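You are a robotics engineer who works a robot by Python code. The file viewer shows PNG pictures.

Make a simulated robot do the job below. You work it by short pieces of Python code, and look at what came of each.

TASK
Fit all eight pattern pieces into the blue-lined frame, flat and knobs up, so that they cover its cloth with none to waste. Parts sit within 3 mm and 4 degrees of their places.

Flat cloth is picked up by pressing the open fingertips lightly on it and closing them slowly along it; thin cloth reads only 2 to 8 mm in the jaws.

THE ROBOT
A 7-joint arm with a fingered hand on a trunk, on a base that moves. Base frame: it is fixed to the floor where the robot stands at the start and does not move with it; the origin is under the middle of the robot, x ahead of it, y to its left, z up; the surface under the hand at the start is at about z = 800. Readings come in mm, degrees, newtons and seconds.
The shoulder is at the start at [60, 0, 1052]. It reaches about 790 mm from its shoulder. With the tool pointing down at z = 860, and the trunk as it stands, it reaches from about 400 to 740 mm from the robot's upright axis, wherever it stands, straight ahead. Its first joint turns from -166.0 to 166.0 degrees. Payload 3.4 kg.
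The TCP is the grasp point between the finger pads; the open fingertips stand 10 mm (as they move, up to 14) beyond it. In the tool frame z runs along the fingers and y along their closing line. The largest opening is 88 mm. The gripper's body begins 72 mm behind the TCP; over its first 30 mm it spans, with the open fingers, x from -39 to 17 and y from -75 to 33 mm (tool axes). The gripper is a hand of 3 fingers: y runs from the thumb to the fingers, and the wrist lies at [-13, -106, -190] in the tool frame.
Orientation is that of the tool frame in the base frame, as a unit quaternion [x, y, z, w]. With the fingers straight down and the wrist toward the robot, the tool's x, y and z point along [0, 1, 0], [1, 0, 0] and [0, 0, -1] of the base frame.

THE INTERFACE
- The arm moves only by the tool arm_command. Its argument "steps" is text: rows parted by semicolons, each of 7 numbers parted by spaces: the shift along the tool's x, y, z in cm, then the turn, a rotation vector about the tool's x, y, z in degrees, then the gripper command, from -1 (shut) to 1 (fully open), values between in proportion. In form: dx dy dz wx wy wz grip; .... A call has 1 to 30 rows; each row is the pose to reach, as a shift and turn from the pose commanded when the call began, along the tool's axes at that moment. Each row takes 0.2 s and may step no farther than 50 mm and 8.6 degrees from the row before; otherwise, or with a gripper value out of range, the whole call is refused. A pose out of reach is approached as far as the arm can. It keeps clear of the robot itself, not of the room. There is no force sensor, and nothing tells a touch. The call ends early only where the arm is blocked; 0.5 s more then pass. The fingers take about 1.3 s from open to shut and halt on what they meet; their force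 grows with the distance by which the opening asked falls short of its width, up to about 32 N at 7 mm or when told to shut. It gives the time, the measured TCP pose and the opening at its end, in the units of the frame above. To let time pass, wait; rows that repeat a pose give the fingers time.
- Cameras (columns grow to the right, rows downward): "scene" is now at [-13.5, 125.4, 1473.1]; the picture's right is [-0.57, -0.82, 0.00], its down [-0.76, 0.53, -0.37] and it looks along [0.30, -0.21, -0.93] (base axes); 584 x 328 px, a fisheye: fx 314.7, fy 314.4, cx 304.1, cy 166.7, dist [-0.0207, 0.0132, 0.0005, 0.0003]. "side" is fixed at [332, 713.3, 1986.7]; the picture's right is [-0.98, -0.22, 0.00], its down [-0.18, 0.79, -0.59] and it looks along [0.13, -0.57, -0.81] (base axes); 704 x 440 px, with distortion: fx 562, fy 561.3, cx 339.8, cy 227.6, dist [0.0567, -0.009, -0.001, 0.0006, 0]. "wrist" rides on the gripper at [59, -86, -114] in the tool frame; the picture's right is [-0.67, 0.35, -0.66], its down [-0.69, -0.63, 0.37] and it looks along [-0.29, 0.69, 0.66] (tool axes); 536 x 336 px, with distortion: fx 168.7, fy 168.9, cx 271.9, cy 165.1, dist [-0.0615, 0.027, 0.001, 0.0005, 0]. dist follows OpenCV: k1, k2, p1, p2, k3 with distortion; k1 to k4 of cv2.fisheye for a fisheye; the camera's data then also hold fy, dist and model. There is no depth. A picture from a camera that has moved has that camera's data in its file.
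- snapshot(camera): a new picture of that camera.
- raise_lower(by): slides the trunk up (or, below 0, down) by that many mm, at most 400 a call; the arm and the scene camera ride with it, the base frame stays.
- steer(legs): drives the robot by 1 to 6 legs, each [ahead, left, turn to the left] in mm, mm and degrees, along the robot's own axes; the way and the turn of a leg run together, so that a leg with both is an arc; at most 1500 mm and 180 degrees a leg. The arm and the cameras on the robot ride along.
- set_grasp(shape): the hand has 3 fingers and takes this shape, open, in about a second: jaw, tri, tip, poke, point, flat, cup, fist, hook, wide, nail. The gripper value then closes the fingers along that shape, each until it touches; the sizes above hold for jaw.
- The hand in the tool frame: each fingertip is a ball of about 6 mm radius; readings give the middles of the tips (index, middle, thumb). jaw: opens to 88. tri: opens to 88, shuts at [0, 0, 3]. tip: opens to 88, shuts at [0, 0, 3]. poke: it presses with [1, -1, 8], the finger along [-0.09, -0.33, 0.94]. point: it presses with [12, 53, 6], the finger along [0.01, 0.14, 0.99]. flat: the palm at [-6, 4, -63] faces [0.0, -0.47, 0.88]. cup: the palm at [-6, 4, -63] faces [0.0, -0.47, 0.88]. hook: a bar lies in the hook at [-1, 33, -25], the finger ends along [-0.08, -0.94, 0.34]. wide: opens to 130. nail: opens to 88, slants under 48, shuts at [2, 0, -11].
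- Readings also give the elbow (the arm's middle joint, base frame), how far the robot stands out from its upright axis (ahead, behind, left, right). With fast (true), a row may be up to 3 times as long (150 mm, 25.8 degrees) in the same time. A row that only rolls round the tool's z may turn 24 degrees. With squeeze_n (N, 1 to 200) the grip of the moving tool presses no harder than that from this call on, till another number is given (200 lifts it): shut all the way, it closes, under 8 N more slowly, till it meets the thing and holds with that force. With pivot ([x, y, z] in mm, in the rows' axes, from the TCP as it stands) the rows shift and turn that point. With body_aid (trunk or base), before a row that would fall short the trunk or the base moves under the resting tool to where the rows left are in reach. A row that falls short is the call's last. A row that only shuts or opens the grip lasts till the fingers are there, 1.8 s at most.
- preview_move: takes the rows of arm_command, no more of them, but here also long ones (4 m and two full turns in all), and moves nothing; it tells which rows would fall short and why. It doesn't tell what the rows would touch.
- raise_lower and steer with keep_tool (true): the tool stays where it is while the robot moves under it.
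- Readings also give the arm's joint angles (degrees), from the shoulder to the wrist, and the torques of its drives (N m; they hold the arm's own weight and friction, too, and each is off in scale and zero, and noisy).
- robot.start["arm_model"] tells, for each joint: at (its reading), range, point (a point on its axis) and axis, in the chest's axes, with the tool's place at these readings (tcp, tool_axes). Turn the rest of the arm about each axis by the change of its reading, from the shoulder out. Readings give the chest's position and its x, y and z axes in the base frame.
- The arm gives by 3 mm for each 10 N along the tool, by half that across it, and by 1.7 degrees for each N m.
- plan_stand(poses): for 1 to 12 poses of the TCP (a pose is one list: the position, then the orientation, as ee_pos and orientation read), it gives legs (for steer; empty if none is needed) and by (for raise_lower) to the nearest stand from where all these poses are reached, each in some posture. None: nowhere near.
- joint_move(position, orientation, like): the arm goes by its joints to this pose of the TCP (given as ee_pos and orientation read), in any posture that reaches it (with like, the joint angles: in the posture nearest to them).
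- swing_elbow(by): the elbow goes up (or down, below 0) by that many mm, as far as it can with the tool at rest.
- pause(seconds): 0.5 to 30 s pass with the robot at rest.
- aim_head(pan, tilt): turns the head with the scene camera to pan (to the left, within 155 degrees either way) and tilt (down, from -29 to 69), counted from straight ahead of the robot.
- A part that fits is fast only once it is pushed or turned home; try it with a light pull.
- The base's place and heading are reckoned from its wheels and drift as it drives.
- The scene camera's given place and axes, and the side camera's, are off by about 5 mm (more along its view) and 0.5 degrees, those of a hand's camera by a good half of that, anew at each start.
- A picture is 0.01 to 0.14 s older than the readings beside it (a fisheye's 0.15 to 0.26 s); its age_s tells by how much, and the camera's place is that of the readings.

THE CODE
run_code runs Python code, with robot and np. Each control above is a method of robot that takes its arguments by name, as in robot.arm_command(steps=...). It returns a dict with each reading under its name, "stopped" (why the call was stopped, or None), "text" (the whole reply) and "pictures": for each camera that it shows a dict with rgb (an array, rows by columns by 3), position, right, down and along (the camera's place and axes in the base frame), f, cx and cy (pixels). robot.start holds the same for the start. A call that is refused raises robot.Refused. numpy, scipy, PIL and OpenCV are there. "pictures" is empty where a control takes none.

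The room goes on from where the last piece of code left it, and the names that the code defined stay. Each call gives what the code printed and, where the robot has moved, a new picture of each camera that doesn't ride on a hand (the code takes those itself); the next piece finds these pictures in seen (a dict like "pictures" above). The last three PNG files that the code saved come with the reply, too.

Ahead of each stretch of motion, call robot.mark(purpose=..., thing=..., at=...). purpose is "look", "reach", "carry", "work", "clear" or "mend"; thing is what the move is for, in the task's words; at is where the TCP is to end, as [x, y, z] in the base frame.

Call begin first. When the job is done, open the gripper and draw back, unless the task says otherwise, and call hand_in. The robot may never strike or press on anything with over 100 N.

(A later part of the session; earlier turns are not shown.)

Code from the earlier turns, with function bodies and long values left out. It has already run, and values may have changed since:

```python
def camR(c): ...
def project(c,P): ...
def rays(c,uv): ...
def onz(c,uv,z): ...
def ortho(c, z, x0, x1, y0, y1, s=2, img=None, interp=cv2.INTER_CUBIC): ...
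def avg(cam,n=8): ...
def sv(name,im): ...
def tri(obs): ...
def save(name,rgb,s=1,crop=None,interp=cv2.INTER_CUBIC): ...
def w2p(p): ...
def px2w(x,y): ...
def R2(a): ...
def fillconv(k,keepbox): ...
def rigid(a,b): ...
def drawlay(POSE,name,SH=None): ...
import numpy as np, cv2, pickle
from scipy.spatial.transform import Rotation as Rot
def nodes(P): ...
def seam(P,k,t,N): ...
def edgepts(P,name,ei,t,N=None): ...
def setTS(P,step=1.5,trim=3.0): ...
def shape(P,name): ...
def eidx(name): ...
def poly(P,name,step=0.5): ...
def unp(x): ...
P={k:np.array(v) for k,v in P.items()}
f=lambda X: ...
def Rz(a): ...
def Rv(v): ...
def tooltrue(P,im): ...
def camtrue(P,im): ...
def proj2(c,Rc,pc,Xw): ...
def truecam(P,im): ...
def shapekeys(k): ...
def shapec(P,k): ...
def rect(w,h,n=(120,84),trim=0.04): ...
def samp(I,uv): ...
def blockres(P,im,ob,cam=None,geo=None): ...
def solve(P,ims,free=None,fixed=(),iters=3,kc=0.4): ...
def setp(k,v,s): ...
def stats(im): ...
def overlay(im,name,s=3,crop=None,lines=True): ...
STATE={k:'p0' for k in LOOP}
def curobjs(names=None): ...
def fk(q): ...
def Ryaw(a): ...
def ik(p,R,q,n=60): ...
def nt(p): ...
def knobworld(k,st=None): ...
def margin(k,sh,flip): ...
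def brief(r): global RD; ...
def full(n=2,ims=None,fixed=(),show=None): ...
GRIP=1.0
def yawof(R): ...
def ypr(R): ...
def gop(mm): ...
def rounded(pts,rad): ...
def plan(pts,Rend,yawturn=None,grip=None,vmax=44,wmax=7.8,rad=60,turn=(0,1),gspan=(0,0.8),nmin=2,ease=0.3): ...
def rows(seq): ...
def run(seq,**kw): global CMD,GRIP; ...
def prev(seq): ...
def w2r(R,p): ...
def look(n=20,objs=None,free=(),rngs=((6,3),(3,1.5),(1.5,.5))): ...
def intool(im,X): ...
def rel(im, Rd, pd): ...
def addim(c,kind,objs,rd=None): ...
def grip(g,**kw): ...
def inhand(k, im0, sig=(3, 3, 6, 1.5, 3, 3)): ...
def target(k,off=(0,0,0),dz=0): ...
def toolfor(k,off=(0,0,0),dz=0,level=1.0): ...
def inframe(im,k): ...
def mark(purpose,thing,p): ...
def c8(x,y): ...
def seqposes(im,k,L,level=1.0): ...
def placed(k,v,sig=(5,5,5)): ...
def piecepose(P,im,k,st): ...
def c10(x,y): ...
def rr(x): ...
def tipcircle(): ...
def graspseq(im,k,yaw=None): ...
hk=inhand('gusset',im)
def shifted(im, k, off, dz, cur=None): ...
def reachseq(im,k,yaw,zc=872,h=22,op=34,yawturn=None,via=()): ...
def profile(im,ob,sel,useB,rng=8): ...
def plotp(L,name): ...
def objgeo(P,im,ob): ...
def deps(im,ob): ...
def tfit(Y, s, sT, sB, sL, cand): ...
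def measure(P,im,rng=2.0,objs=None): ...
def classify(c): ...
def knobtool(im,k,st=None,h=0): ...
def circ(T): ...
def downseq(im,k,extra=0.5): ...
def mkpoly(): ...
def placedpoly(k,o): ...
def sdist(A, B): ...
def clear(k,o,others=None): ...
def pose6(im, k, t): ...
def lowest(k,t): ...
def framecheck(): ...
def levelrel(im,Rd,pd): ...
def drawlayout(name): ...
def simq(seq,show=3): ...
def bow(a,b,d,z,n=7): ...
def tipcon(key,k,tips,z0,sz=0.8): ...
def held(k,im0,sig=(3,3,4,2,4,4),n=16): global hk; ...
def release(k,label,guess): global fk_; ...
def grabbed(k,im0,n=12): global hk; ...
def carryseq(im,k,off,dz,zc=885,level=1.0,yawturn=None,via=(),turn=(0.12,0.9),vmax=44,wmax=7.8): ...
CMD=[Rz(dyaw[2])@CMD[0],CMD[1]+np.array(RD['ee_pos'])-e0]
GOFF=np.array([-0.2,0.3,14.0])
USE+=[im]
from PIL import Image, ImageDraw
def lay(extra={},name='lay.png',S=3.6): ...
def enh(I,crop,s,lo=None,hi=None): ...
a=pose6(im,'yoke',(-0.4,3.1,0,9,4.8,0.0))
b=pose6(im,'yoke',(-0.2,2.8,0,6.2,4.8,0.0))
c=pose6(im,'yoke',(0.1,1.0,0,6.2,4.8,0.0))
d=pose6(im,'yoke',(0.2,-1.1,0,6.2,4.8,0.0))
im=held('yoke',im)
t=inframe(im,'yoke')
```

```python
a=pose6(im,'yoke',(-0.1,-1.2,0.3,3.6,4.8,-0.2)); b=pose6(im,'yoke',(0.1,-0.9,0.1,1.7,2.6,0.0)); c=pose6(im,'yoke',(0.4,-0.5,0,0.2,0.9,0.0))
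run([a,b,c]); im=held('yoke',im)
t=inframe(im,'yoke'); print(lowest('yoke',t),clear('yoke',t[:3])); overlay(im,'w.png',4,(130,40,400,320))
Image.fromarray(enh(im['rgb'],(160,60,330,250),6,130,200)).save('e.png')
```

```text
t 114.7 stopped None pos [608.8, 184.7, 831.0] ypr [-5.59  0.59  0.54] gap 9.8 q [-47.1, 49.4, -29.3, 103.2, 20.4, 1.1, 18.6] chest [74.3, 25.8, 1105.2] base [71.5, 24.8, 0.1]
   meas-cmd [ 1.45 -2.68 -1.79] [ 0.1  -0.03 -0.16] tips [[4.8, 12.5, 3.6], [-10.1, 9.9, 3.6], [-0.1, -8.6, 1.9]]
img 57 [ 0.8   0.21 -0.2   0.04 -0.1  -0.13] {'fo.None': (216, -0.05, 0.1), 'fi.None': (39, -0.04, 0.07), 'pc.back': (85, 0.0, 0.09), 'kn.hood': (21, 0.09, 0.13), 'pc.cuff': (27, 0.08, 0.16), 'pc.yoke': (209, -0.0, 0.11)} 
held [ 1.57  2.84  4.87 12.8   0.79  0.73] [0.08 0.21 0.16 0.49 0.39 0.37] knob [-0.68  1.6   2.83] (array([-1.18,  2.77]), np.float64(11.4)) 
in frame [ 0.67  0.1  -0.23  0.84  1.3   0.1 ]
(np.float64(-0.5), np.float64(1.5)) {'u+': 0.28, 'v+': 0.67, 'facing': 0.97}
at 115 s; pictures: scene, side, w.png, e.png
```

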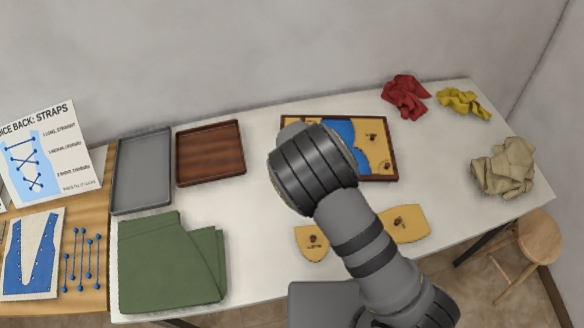

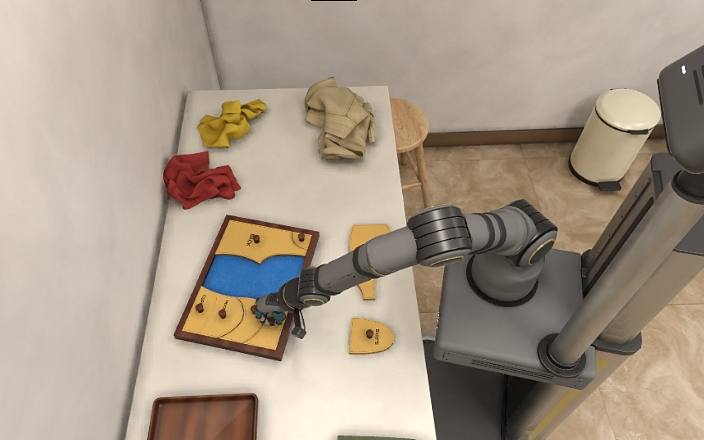

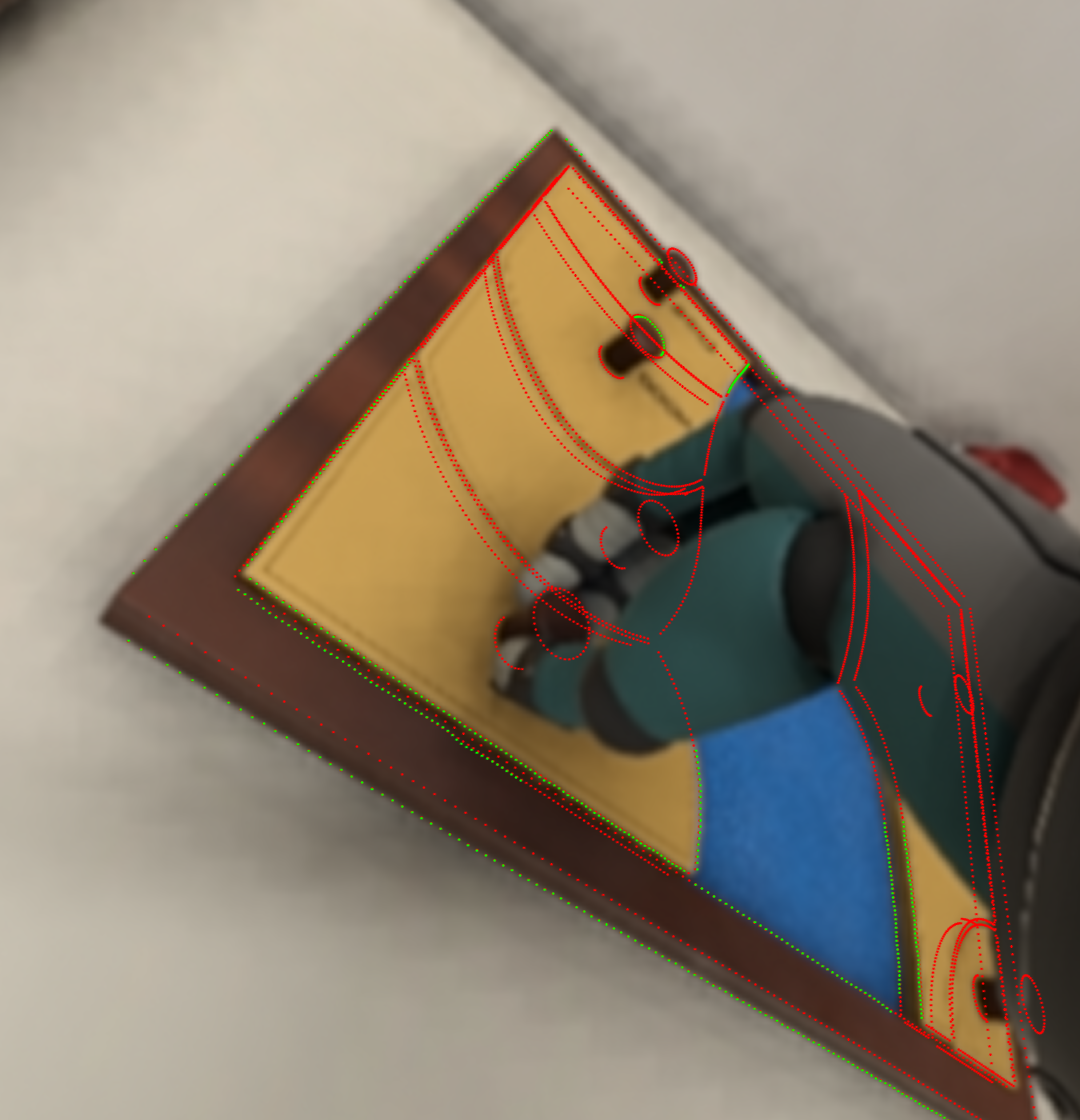

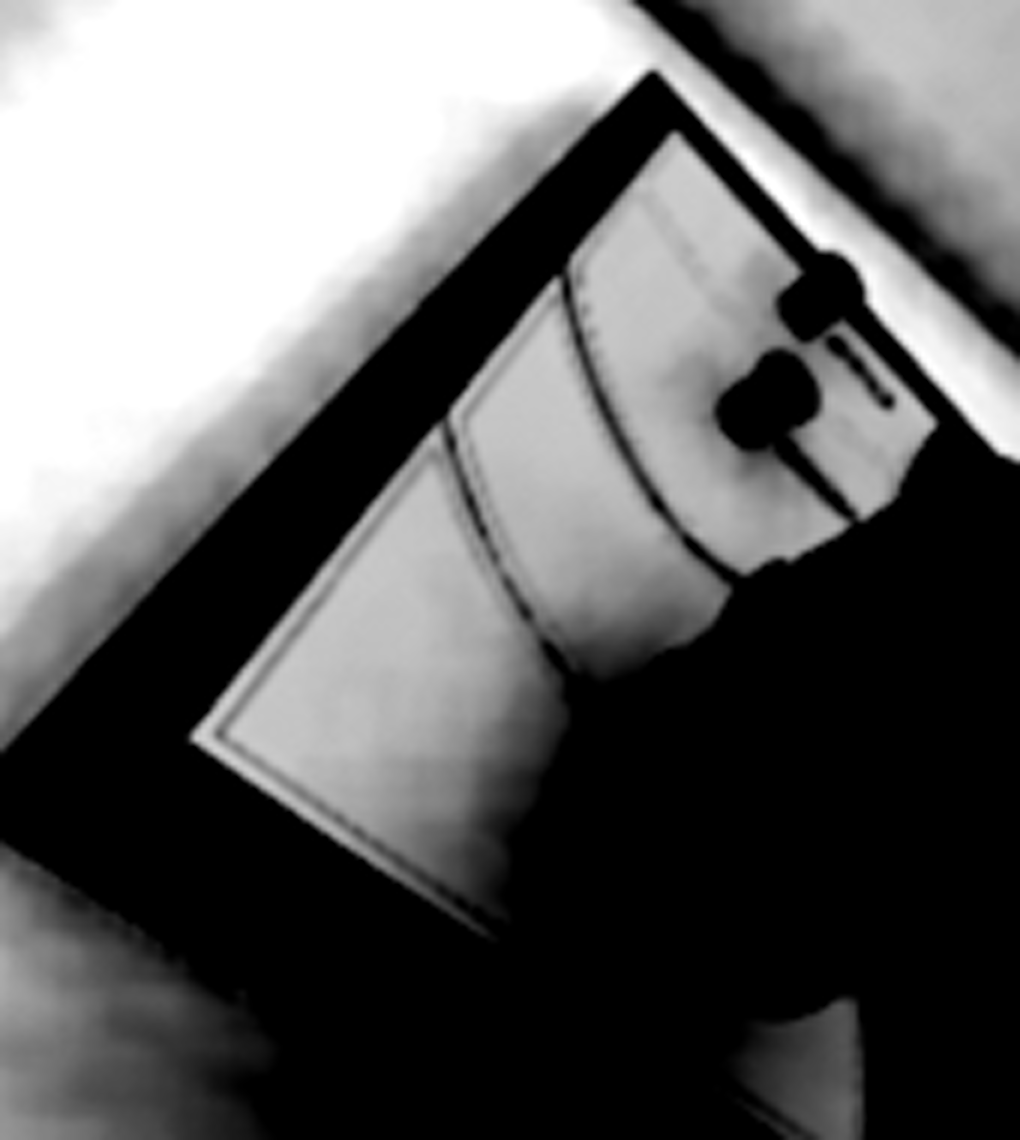

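```python
im=release('yoke','YOKE pattern piece',(0.67,0.1,-0.2))
overlay(im,'w.png',4,(130,40,400,320))
print({k:(STATE[k],P[STATE[k]+'_'+k]) for k in STATE})
```

```text
t 116.0 stopped None pos [608.8, 184.5, 831.1] ypr [-5.43  0.59  0.54] gap 28.8 q [-47.1, 49.3, -29.3, 103.3, 20.3, 1.1, 18.6] chest [74.3, 25.9, 1105.2] base [71.5, 24.8, 0.1]
   meas-cmd [ 1.45 -2.88 -1.69] [ 0.1  -0.03  0.  ] tips [[5.8, 20.9, 3.4], [-9.7, 21.1, 4.0], [-1.6, -21.2, 1.7]]
img 58 corr [ 0.76  0.19 -0.27  0.04 -0.1  -0.13] {'fo.None': (216, -0.04, 0.1), 'fi.None': (39, -0.06, 0.09), 'pc.back': (87, 0.02, 0.11), 'pc.gusset': (5, -0.03, 0.43), 'pc.yoke': (51, -0.0, 0.07), 'kn.yoke': (15, 0.38, 0.59), 'kn.hood': (21, 0.12, 0.18), 'pc.cuff': (27, 0.07, 0.11)}
yoke [0.28 0.1  0.36] {'u+': 0.46, 'v+': 0.53, 'facing': 1.05}
{'back': ('f0', array([-0.5 , -1.  ,  0.01])), 'front': ('p0', array([431.83, -63.25,  13.77])), 'sleeve': ('p0', array([392.21, 155.35, -83.37])), 'gusset': ('f1', array([-0.63, -0.2 ,  0.12])), 'yoke': ('f0', array([0.28, 0.1 , 0.36])), 'facing': ('f0', array([ 0.46, -0.01,  0.13])), 'hood': ('f0', array([ 0.95, -1.9 , -0.03])), 'cuff': ('f0', array([ 0.84, -1.15,  0.08]))}
at 116 s; pictures: scene, side, w.png
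```

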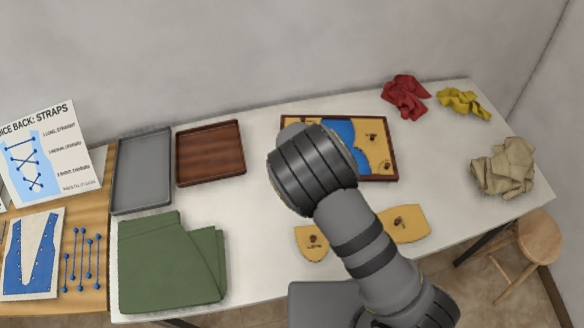

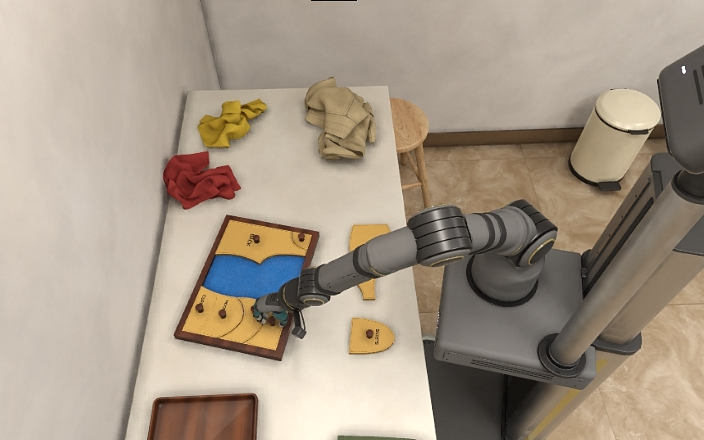

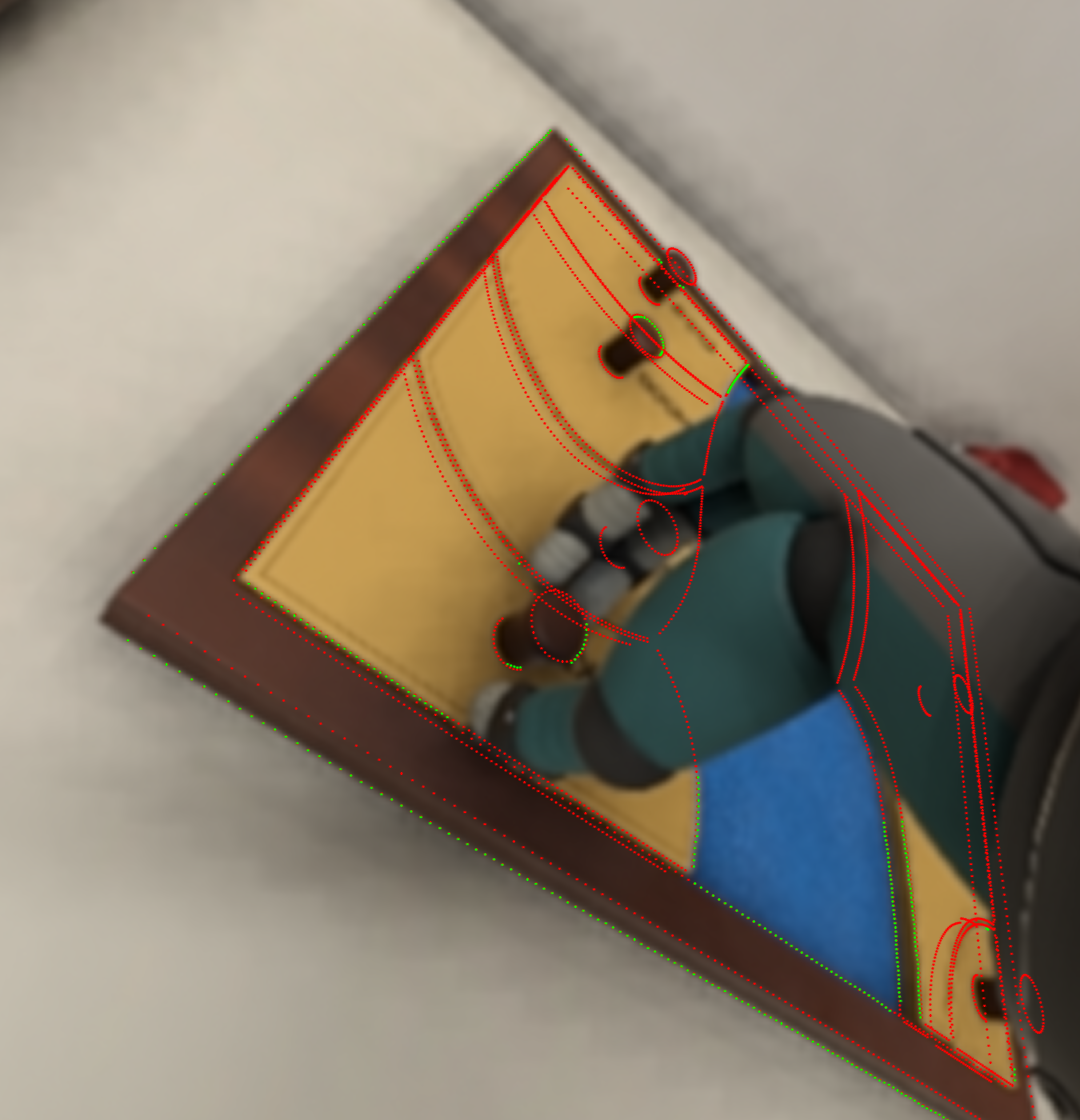

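```python
fk_c=placed('facing',(0.45,-1.0,0.1),(0.6,0.8,0.6))
print(knobworld('sleeve'),knobworld('front'))
seq=reachseq(im,'sleeve',113,zc=880); print(len(seq),seq[-1][1]); prev(seq); simq(seq,4)
```

```text
[387.86 159.65 805.72] [429.59 -62.45 805.72]
21 [387.93 163.13 843.02]
21 every row is in reach
fingertips at the last pose, as now bent (base frame): [[377.0, 178.0, 838.0], [391.0, 184.0, 837.0], [399.0, 141.0, 840.0]]
    [-49.  49. -30. 104.  21.   2.  19.]
    [-28.  34. -10. 111.   7.  -1.   4.]
    [ 25.  34.  41. 124. -24.  -1. -14.]
    [ 55.  53.  67. 128. -39.  18. -40.]
    [ 61.  66.  73. 130. -43.  39. -66.]
    [ 57.  71.  68. 127. -46.  42. -73.]
at 116 s; pictures: scene, side
```

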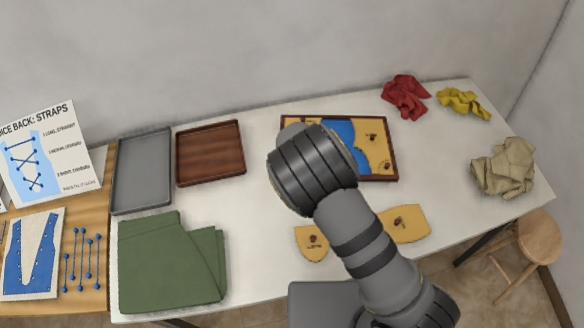

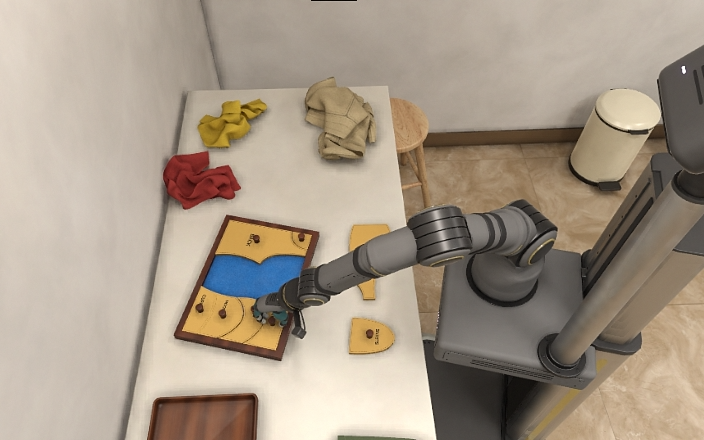

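```python
mark('reach','SLEEVE pattern piece',seq[-1][1]-[0,0,22]); run(seq)
im=look(); print(knobtool(im,'sleeve')); overlay(im,'w.png',2.5)
```

```text
t 120.6 stopped None pos [391.2, 161.4, 841.6] ypr [113.18   0.09  -0.45] gap 33.8 q [57.4, 71.8, 68.4, 126.9, -47.0, 42.5, -73.4] chest [74.1, 25.6, 1105.2] base [71.5, 24.8, 0.1]
   meas-cmd [ 3.27 -1.73 -1.42] [ 0.18 -0.35  0.04] tips [[5.4, 22.8, 3.1], [-9.1, 22.8, 2.8], [0.2, -23.4, 1.7]]
img 59 corr [ 0.32  0.06  0.74 -0.05  0.06 -0.21] {'fo.None': (48, 0.1, 0.15), 'pc.front': (34, -0.15, 0.23), 'pc.sleeve': (163, -0.03, 0.13), 'kn.sleeve': (21, 0.21, 0.32), 'pc.yoke': (67, -0.05, 0.1)}
[ 0.51 -1.15 35.17]
at 121 s; pictures: scene, side, w.png
```

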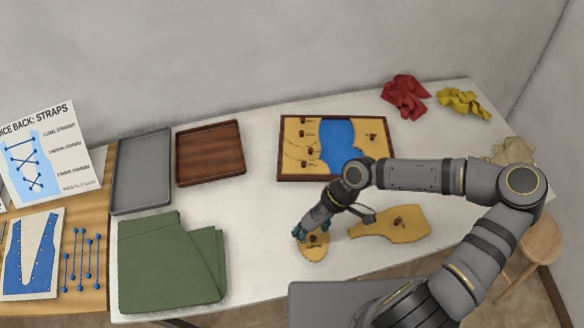

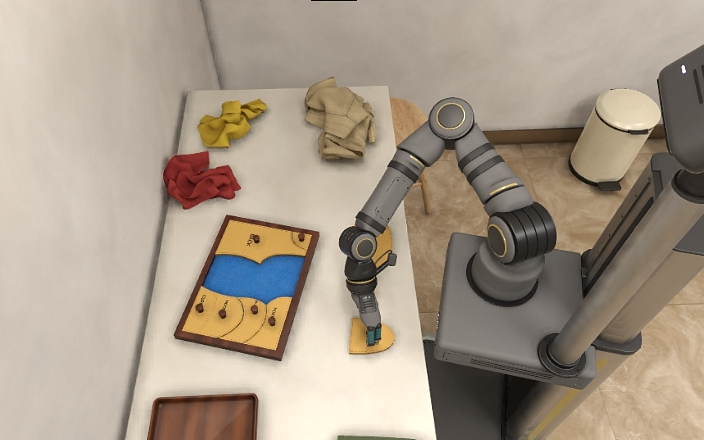

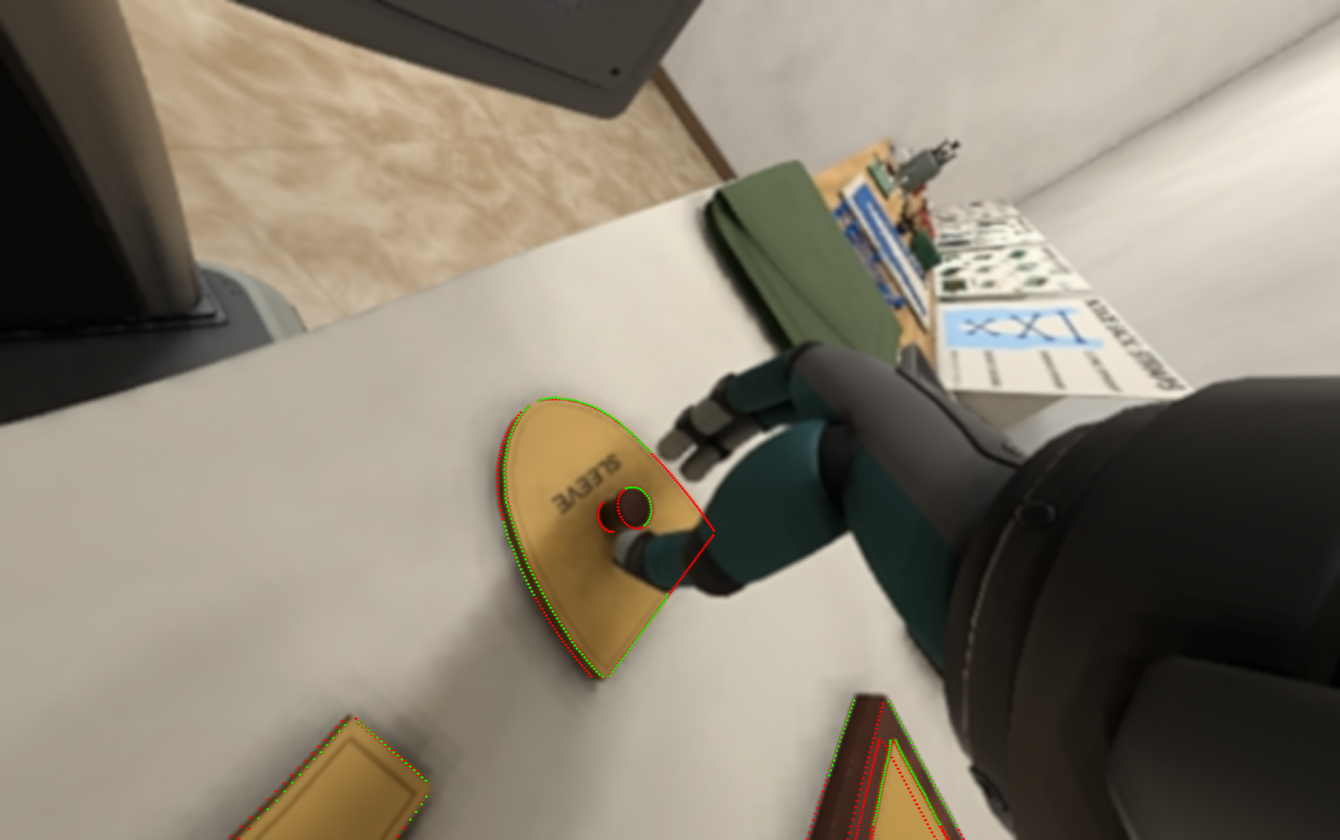

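```python
USE+=[im]; full(2,USE,show=[fk_c,'f0_yoke','p0_sleeve','p0_front','fr0','WH'])
print(knobtool(im,'sleeve'))
seq=downseq(im,'sleeve',0.5); run(seq); im=look(); print(knobtool(im,'sleeve'))
```

```text
f0_yoke [0.39 0.15 0.35] [0.2  0.12 0.14]
p0_sleeve [392.26 155.46 -83.41] [0.84 0.81 0.12]
p0_front [431.84 -63.12  13.78] [0.81 0.8  0.11]
fr0 [692.05  82.53  89.51] [0.83 0.94 0.1 ]
WH [321.04 220.81] [0.2  0.15]
[ 0.64 -1.19 35.13]
t 121.7 stopped None pos [390.9, 159.1, 822.1] ypr [112.96  -0.11  -0.02] gap 33.8 q [55.9, 73.8, 64.9, 125.2, -48.4, 41.2, -74.7] chest [74.1, 25.6, 1105.2] base [71.5, 24.8, 0.1]
   meas-cmd [ 2.86 -2.34 -0.29] [ 0.2  -0.36 -0.18] tips [[5.4, 22.8, 3.1], [-9.1, 22.8, 2.8], [0.2, -23.4, 1.7]]
img 60 corr [-1.26  0.58 -0.12 -0.09  0.06 -0.06] {'fo.None': (17, 0.09, 0.17), 'pc.front': (31, -0.09, 0.16), 'pc.sleeve': (180, -0.02, 0.11), 'kn.sleeve': (17, 0.22, 0.35), 'pc.yoke': (61, -0.02, 0.13)}
[ 0.04  0.59 15.26]
at 122 s; pictures: scene, side
```

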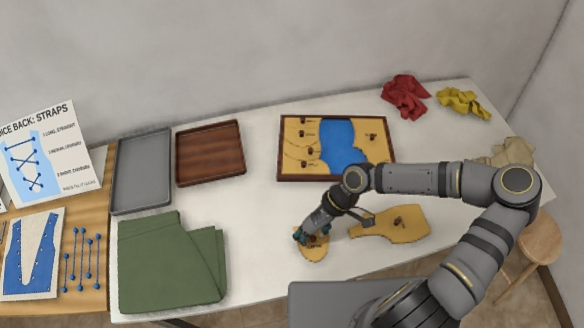

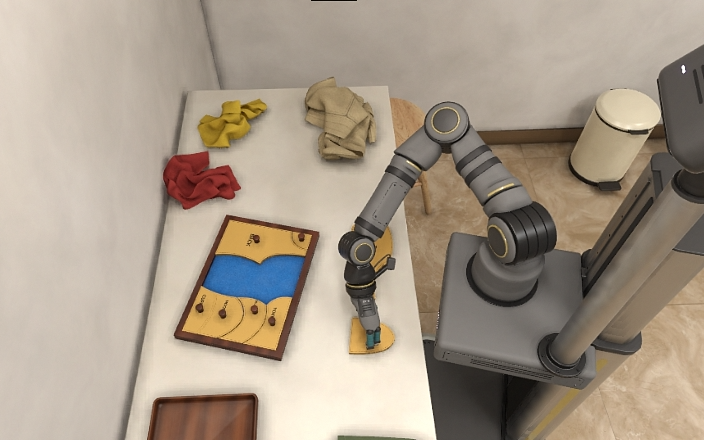

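```python
d=(knobtool(im,'sleeve')-GOFF)*[1,.75,0.8]; p=CMD[1]+CMD[0]@d; print(d)
run([(CMD[0],p,GRIP),(CMD[0],p,-1)],squeeze_n=5); im=grabbed('sleeve',im)
for o in [(0,0,0),(-1,0,0),(-1.5,0,0),(-1,0.8,0),(-1.5,0.8,0),(2,-0.5,0),(3,-1,0)]: print(o,clear('sleeve',o))
seq=carryseq(im,'sleeve',(2.5,-1,0),20,zc=886,level=0,yawturn=-187,turn=(.06,.96),vmax=44,wmax=8.3); print(len(seq),yawof(seq[-1][0]),seq[-1][1])
if len(seq)<=30: prev(seq)
simq(seq,3)
```

```text
[0.24 0.22 1.01]
t 123.6 stopped None pos [389.0, 158.6, 820.5] ypr [112.96  -0.11  -0.02] gap 7.6 q [55.7, 73.9, 64.7, 125.1, -48.5, 41.0, -74.7] chest [74.1, 25.6, 1105.2] base [71.5, 24.8, 0.1]
   meas-cmd [ 1.27 -2.94 -0.88] [ 0.2  -0.36 -0.18] tips [[5.7, 8.0, 2.9], [-9.9, 8.0, 3.1], [-1.0, -13.6, 2.8]]
img 61 [-0.09 -0.    0.38  0.02 -0.03 -0.02] {'fo.None': (14, 0.08, 0.24), 'pc.front': (31, -0.02, 0.1), 'pc.sleeve': (186, 0.01, 0.12), 'pc.yoke': (60, -0.01, 0.12)} 
held [-3.38  7.18 74.09 13.71 -0.11 -0.36] knob in tool [-0.99 -1.62  3.69] (array([-2.1 , -1.42]), np.float64(12.2))
(0, 0, 0) {'v+': 0.97, 'back': 1.75}
(-1, 0, 0) {'v+': 0.97, 'back': 0.75}
(-1.5, 0, 0) {'v+': 0.97, 'back': 0.25}
(-1, 0.8, 0) {'v+': 0.17, 'back': 0.77}
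(-1.5, 0.8, 0) {'v+': 0.17, 'back': 0.27}
(2, -0.5, 0) {'v+': 1.47, 'back': 2.21}
(3, -1, 0) {'v+': 1.97, 'back': 2.01}
28 -74.28159777684485 [628.21  39.03 853.44]
28 would fall short: row 26, 27, 28 (row 26: the arm is stretched; short by 5.0 mm and 160.0 degrees; another posture of the arm reaches the last pose; with body_aid the robot looks for a place from which the rows are in reach)
fingertips at the last pose, as now bent (base frame): [[637.0, 29.0, 850.0], [623.0, 25.0, 849.0], [627.0, 48.0, 850.0]]
    [ 55.  73.  65. 126. -48.  41. -74.]
    [ 61.  66.  69. 132. -46.  34. -63.]
    [ 67.  53.  73. 139. -41.  19. -45.]
    [ 62.  37.  66. 140. -33.   3. -28.]
    [ 40.  23.  45. 139. -14.  -9. -16.]
    [  3.  20.  12. 135.  23. -12. -23.]
    [-31.  26. -20. 125.  81. -11. -50.]
    [-24.  34. -12. 110. 121. -28. -70.]
    [-21.  47.  -9.  91. 136. -46. -67.]
    [-20.  52.  -9.  85. 140. -51. -63.]
at 124 s; pictures: scene, side
```

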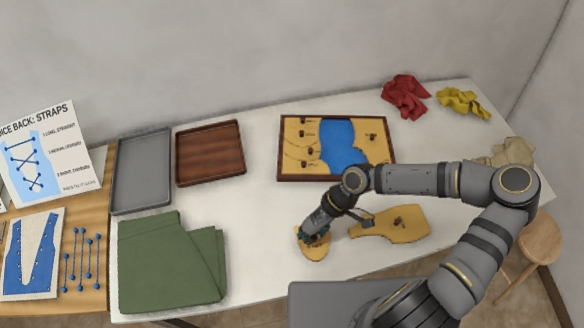

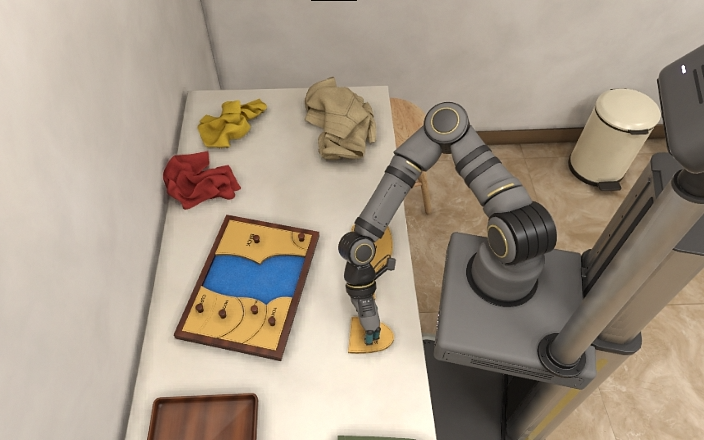

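```python
am=robot.start['arm_model']; print([j['range'] for j in am['joints']] if 'joints' in am else am)
end=seq[-1][1]
cands={}
for name,d,turn in [('s1',(0,0,0),(.06,.85)),('s2',(0,0,0),(.06,.9)),('b1',(-30,-30,0),(.06,.96)),('b2',(-50,-50,0),(.06,.96)),('b3',(30,30,0),(.06,.96)),('b4',(50,60,0),(.06,.96)),('b5',(0,-60,0),(.06,.96)),('b6',(60,0,0),(.06,.96))]:
    via=bow(CMD[1],end,d,886) if any(d) else ()
    s=carryseq(im,'sleeve',(2.5,-1,0),20,zc=886,level=0,yawturn=-187,turn=turn,vmax=44,wmax=8.4,via=via); cands[name]=s
    print(name,d,turn,len(s), robot.preview_move(steps=rows(s))['text'].split('\n')[0] if len(s)<=30 else '')
```

```text
{'at': [4.47, -9.69, -4.84, 107.13, 6.79, 46.14, -12.61], 'range': [[-164.0, 164.0], [-84.0, 118.0], [-147.0, 147.0], [2.0, 147.0], [-164.0, 164.0], [-115.0, 115.0], [-172.0, 172.0]], 'point': [[60.5, -0.4, -153.2], [60.6, -0.5, 0.3], [47.5, 0.5, 77.3], [50.3, -2.7, 262.7], [151.9, -19.6, 283.7], [358.7, -52.8, 256.1], [400.8, -52.8, 200.2]], 'axis': [[-0.0005, 0.0005, -1.0], [0.078, 0.997, 0.0004], [-0.1673, 0.0127, 0.9858], [0.1606, 0.9869, 0.0146], [0.9789, -0.1574, -0.1306], [0.1745, 0.9758, 0.1317], [0.6014, 0.0003, -0.7989]], 'slides': [False, False, False, False, False, False, False], 'tcp': [464.5, -40.0, 66.3], 'tool_axes': [[0.0001, 1.0, 0.0005], [1.0, -0.0001, -0.0005], [-0.0005, 0.0005, -1.0]]}
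s1 (0, 0, 0) (0.06, 0.85) 31 
s2 (0, 0, 0) (0.06, 0.9) 29 would fall short: row 25, 26, 27, 28, 29 (row 25: the arm is stretched; short by 8.0 mm and 147.0 degrees; another posture of the arm reaches the last pose; with body_aid the robot looks for a place from which the rows are in reach)
b1 (-30, -30, 0) (0.06, 0.96) 27 would fall short: row 25, 26, 27 (row 25: the arm is stretched; short by 5.0 mm and 159.0 degrees; another posture of the arm reaches the last pose; with body_aid the robot looks for a place from which the rows are in reach)
b2 (-50, -50, 0) (0.06, 0.96) 27 would fall short: row 25, 26, 27 (row 25: the arm is stretched; short by 5.0 mm and 159.0 degrees; another posture of the arm reaches the last pose; with body_aid the robot looks for a place from which the rows are in reach)
b3 (30, 30, 0) (0.06, 0.96) 27 would fall short: row 25, 26, 27 (row 25: the arm is stretched; short by 5.0 mm and 159.0 degrees; another posture of the arm reaches the last pose; with body_aid the robot looks for a place from which the rows are in reach)
b4 (50, 60, 0) (0.06, 0.96) 27 would fall short: row 25, 26, 27 (row 25: the arm is stretched; short by 5.0 mm and 159.0 degrees; another posture of the arm reaches the last pose; with body_aid the robot looks for a place from which the rows are in reach)
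b5 (0, -60, 0) (0.06, 0.96) 27 would fall short: row 25, 26, 27 (row 25: the arm is stretched; short by 5.0 mm and 159.0 degrees; another posture of the arm reaches the last pose; with body_aid the robot looks for a place from which the rows are in reach)
b6 (60, 0, 0) (0.06, 0.96) 27 would fall short: row 25, 26, 27 (row 25: the arm is stretched; short by 5.0 mm and 159.0 degrees; another posture of the arm reaches the last pose; with body_aid the robot looks for a place from which the rows are in reach)
at 124 s; pictures: scene, side
```

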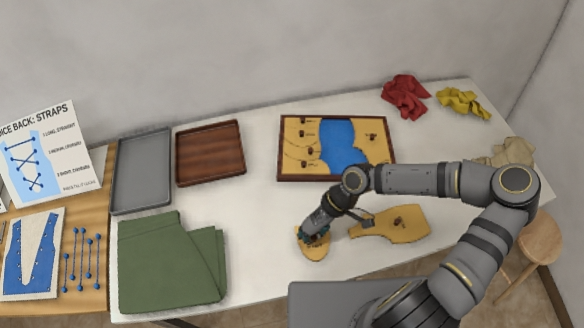

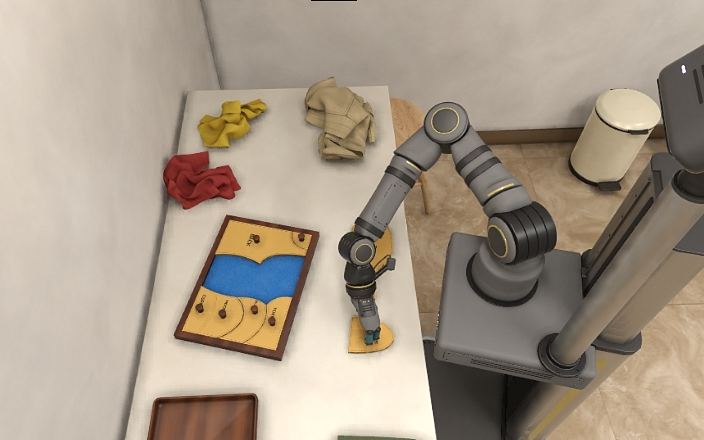

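```python
def rows(seq):
    R0,p0=CMD; out=[]; w0=np.zeros(3)
    for R,p,g in seq:
        d=R0.T@(np.array(p)-p0)/10; w=Rot.from_matrix(R0.T@R).as_rotvec(degrees=True); n=np.linalg.norm(w)
        if n>90:
            w2=w/n*(n-360)
            if np.linalg.norm(w2-w0)<np.linalg.norm(w-w0): w=w2
        w0=w; out.append(' '.join('%.4f'%x for x in list(d)+list(w)+[g]))
    return '; '.join(out)
seq=carryseq(im,'sleeve',(2.5,-1,0),20,zc=886,level=0,yawturn=-187,turn=(.06,.96),vmax=44,wmax=8.3)
print(rows(seq).replace('; ','\n')); prev(seq)
```

```text
0.0015 0.0003 -0.2153 0.0000 0.0000 0.0000 -1.0000
0.0053 0.0009 -0.7803 -0.0022 -0.0003 0.3236 -1.0000
0.0116 0.0020 -1.6949 -0.0290 -0.0042 4.2613 -1.0000
-0.0199 -0.0446 -2.9546 -0.0809 -0.0117 11.8698 -1.0000
-0.2425 -0.3207 -4.3031 -0.1356 -0.0195 19.8548 -1.0000
-0.7498 -0.9361 -5.4403 -0.1905 -0.0273 27.8398 -1.0000
-1.5113 -1.8532 -6.1549 -0.2457 -0.0351 35.8248 -1.0000
-2.3842 -2.9006 -6.4506 -0.3010 -0.0430 43.8098 -1.0000
-3.2802 -3.9738 -6.4892 -0.3565 -0.0508 51.7948 -1.0000
-4.1769 -5.0477 -6.4965 -0.4123 -0.0587 59.7798 -1.0000
-5.0737 -6.1217 -6.5039 -0.4683 -0.0667 67.7648 -1.0000
-5.9704 -7.1956 -6.5113 -0.5246 -0.0748 75.7497 -1.0000
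-6.8672 -8.2696 -6.5187 -0.5810 -0.0829 83.7347 -1.0000
-7.7639 -9.3435 -6.5261 -0.6377 -0.0912 91.7197 -1.0000
-8.6607 -10.4175 -6.5335 -0.6947 -0.0996 99.7047 -1.0000
-9.5574 -11.4914 -6.5409 -0.7519 -0.1082 107.6897 -1.0000
-10.4541 -12.5654 -6.5483 -0.8093 -0.1169 115.6746 -1.0000
-11.3509 -13.6393 -6.5557 -0.8671 -0.1259 123.6596 -1.0000
-12.2476 -14.7133 -6.5631 -0.9251 -0.1351 131.6446 -1.0000
-13.1444 -15.7872 -6.5705 -0.9833 -0.1445 139.6295 -1.0000
-14.0411 -16.8612 -6.5778 -1.0419 -0.1543 147.6145 -1.0000
-14.9377 -17.9348 -6.5588 -1.1007 -0.1644 155.5995 -1.0000
-15.8266 -18.9980 -6.3777 -1.1599 -0.1750 163.5844 -1.0000
-16.6602 -19.9927 -5.8747 -1.2193 -0.1859 171.5694 -1.0000
-17.1739 -20.6014 -4.9514 -1.2791 -0.1974 179.5543 -1.0000
-17.2709 -20.7114 -4.0796 -1.3253 -0.2066 185.6810 -1.0000
-17.2746 -20.7120 -3.5391 -1.3384 -0.2093 187.4165 -1.0000
-17.2759 -20.7123 -3.3484 -1.3384 -0.2093 187.4165 -1.0000
28 every row is in reach
fingertips at the last pose, as now bent (base frame): [[637.0, 29.0, 850.0], [623.0, 25.0, 849.0], [627.0, 48.0, 850.0]]
at 124 s; pictures: scene, side
```

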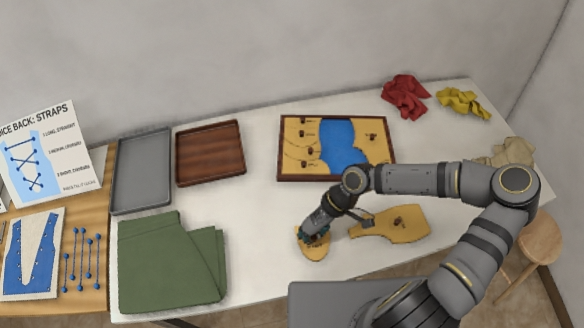

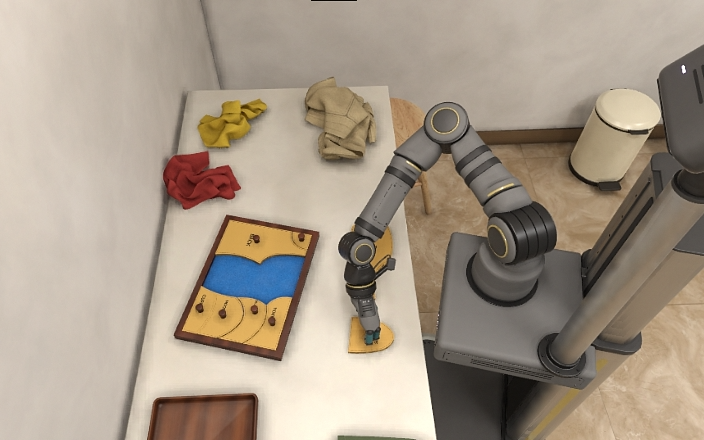

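```python
for n in ('b1','b2','b5','b3'):
    print(n); prev(cands[n]); simq(cands[n],3)
```

```text
b1
27 every row is in reach
fingertips at the last pose, as now bent (base frame): [[637.0, 29.0, 850.0], [623.0, 25.0, 849.0], [627.0, 48.0, 850.0]]
    [ 58.  70.  68. 129. -47.  39. -69.]
    [ 69.  55.  75. 140. -42.  24. -49.]
    [ 74.  42.  72. 144. -37.   8. -35.]
    [ 64.  27.  61. 145. -23.  -7. -22.]
    [ 30.  19.  31. 141.   9. -13. -21.]
    [ -5.  22.   2. 130.  63. -16. -44.]
    [ -9.  31.   2. 113. 107. -31. -64.]
    [-10.  46.   5.  91. 124. -50. -61.]
    [-11.  51.   4.  85. 128. -55. -57.]
b2
27 every row is in reach
fingertips at the last pose, as now bent (base frame): [[637.0, 29.0, 850.0], [623.0, 25.0, 849.0], [627.0, 48.0, 850.0]]
    [ 58.  70.  68. 129. -47.  39. -69.]
    [ 71.  56.  75. 141. -42.  24. -50.]
    [ 81.  44.  74. 147. -38.  10. -38.]
    [ 76.  29.  67. 148. -26.  -5. -25.]
    [ 43.  18.  40. 143.   4. -13. -21.]
    [  6.  21.  10. 133.  59. -17. -43.]
    [ -2.  31.   9. 115. 102. -33. -62.]
    [ -5.  46.  11.  91. 120. -53. -59.]
    [ -6.  52.  11.  85. 123. -58. -55.]
b5
27 every row is in reach
fingertips at the last pose, as now bent (base frame): [[637.0, 29.0, 850.0], [623.0, 25.0, 849.0], [627.0, 48.0, 850.0]]
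    [ 58.  70.  68. 129. -47.  39. -69.]
    [ 69.  56.  74. 139. -42.  24. -50.]
    [ 74.  43.  72. 143. -37.   9. -36.]
    [ 66.  28.  61. 144. -25.  -5. -22.]
    [ 36.  19.  34. 140.   4. -13. -20.]
    [ -2.  22.   2. 131.  56. -14. -40.]
    [-10.  31.  -1. 114. 107. -28. -65.]
    [-11.  46.   2.  91. 126. -50. -62.]
    [-12.  51.   2.  85. 130. -55. -58.]
b3
27 every row is in reach
fingertips at the last pose, as now bent (base frame): [[637.0, 29.0, 850.0], [623.0, 25.0, 849.0], [627.0, 48.0, 850.0]]
    [ 58.  70.  68. 129. -47.  39. -69.]
    [ 66.  55.  74. 138. -42.  23. -48.]
    [ 57.  39.  65. 138. -35.   5. -28.]
    [ 29.  24.  41. 136. -15.  -8. -14.]
    [-11.  22.   3. 129.  22. -10. -18.]
    [-57.  38. -46. 120.  60.   4. -18.]
    [-69.  67. -70. 106.  59.  30.  21.]
    [-62.  83. -76.  91.  54.  50.  53.]
    [-59.  87. -77.  85.  53.  56.  64.]
at 124 s; pictures: scene, side
```

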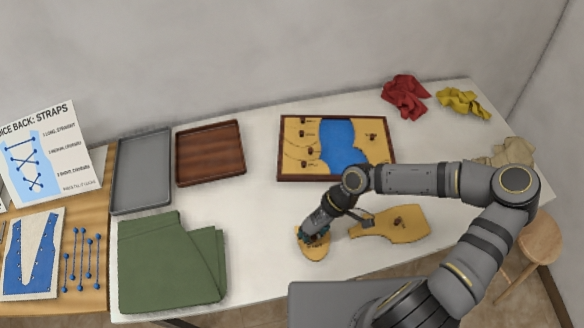

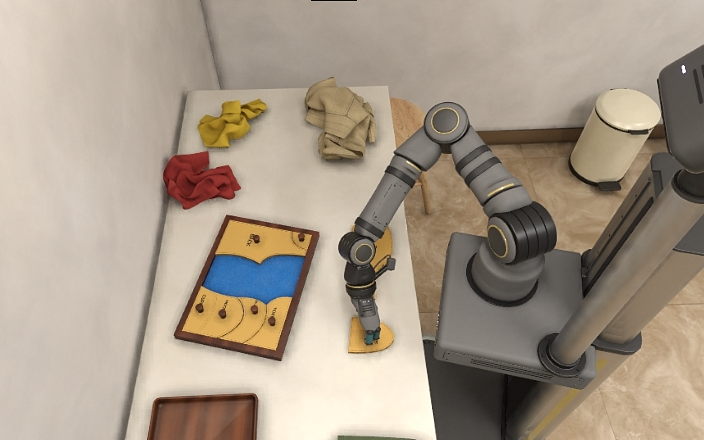

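```python
seq=carryseq(im,'sleeve',(2.5,-1,0),20,zc=886,level=0,yawturn=-187,turn=(.06,.96),vmax=44,wmax=8.3,via=bow(CMD[1],end,(-20,-20,0),886))
t=robot.preview_move(steps=rows(seq))['text']; print(len(seq),t); assert 'every row' in t
mark('carry','SLEEVE pattern piece',seq[-1][1]-[0,0,20]); run(seq); im=held('sleeve',im)
overlay(im,'w.png',2.5)
```

```text
28 every row is in reach
fingertips at the last pose, as now bent (base frame): [[637.0, 29.0, 850.0], [623.0, 25.0, 849.0], [627.0, 48.0, 850.0]]
t 130.0 stopped None pos [630.4, 34.6, 852.4] ypr [-74.26  -0.06   0.45] gap 7.0 q [-14.6, 51.9, -2.1, 83.9, 133.4, -52.8, -60.1] chest [74.9, 25.7, 1106.0] base [71.5, 24.8, 0.1]
   meas-cmd [ 2.19 -4.43 -1.04] [ 0.   -0.03  0.02] tips [[5.7, 8.0, 2.9], [-8.9, 6.7, 3.5], [-1.0, -13.6, 2.8]]
img 62 [ 0.99  0.41  0.25 -0.03 -0.01 -0.08] {'fo.None': (141, -0.13, 0.21), 'fi.None': (90, -0.09, 0.19), 'pc.back': (335, -0.03, 0.12), 'kn.back': (21, 0.28, 0.42), 'pc.front': (292, -0.03, 0.15), 'kn.front': (21, 0.16, 0.36), 'pc.yoke': (49, -0.17, 0.25), 'pc.facing': (66, -0.11, 0.33), 'pc.hood': (20, -0.38, 0.56), 'pc.sleeve': (154, -0.01, 0.15)} 
held [-4.05  7.32 75.01 12.86  1.21  0.56] [0.2  0.17 0.38 0.47 0.47 0.51] knob [-1.42 -1.58  3.  ] (array([-0.78, -1.83]), np.float64(11.8)) 
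in frame [ 0.1  -0.41  1.01 20.97  0.42 -1.11]
at 130 s; pictures: scene, side, w.png
```

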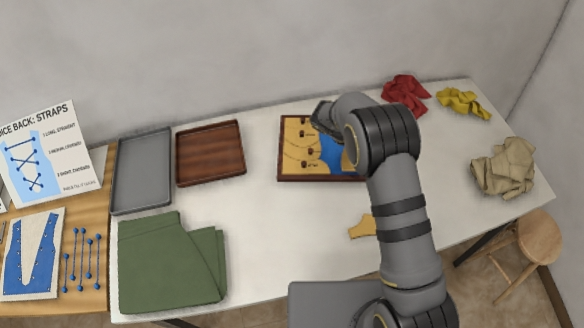

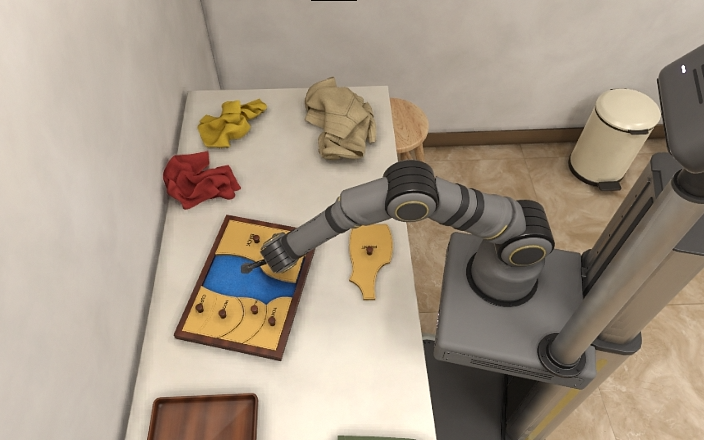

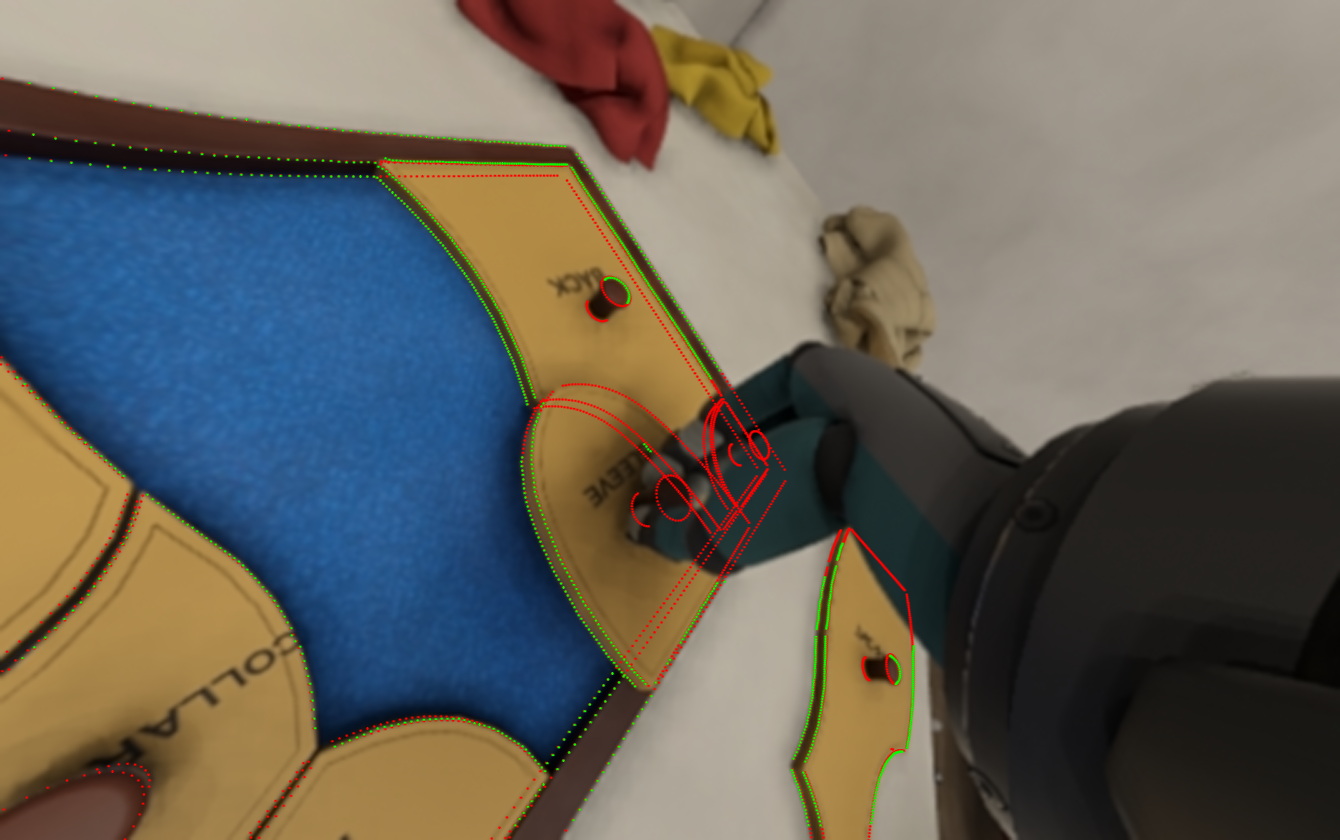

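```python
USE+=[im]; full(3,USE,show=[fk_c,'f0_yoke','f0_hood','f0_cuff','f0_back','p0_front','fr0','WH',hk]); mkpoly()
print(fk_c,P[fk_c],stats(im),inframe(im,'sleeve'))
for o in [(-1.2,0.7,0),(3,-1.5,0),(3,-1,0),(4,-1.5,0)]: print(o,clear('sleeve',o))
overlay(im,'w.png',4,(0,40,320,336))
```

```text
f1_facing [ 0.25 -1.17  0.49] [0.1 0.1 0.1]
f0_yoke [0.23 0.04 0.35] [0.11 0.07 0.07]
f0_hood [ 0.87 -1.97  0.02] [0.06 0.12 0.11]
f0_cuff [ 0.79 -1.16  0.08] [0.06 0.07 0.07]
f0_back [-0.46 -1.05  0.02] [0.05 0.04 0.03]
p0_front [431.93 -63.12  13.8 ] [0.81 0.8  0.11]
fr0 [692.14  82.4   89.53] [0.83 0.93 0.1 ]
WH [321.   220.86] [0.19 0.14]
h1_sleeve [-3.76  7.38 74.97 12.78  1.24  0.62] [0.27 0.22 0.41 0.51 0.5  0.54]
f1_facing [ 0.25 -1.17  0.49] {'fo.None': (141, -0.07, 0.24), 'fi.None': (89, -0.05, 0.1), 'pc.back': (333, -0.01, 0.11), 'kn.back': (21, 0.26, 0.38), 'pc.front': (289, -0.03, 0.12), 'kn.front': (21, 0.13, 0.41), 'pc.yoke': (49, -0.04, 0.14), 'pc.facing': (66, -0.0, 0.14), 'pc.hood': (20, -0.11, 0.23), 'pc.sleeve': (155, -0.02, 0.14), 'kn.facing': (4, -0.44, 1.82)} [ 0.09 -0.72  0.98 21.08  0.52 -1.16]
(-1.2, 0.7, 0) {'v+': 0.32, 'back': 0.52}
(3, -1.5, 0) {'v+': 2.52, 'back': 1.41}
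(3, -1, 0) {'v+': 2.02, 'back': 1.87}
(4, -1.5, 0) {'v+': 2.52, 'back': 1.67}
at 130 s; pictures: w.png
```

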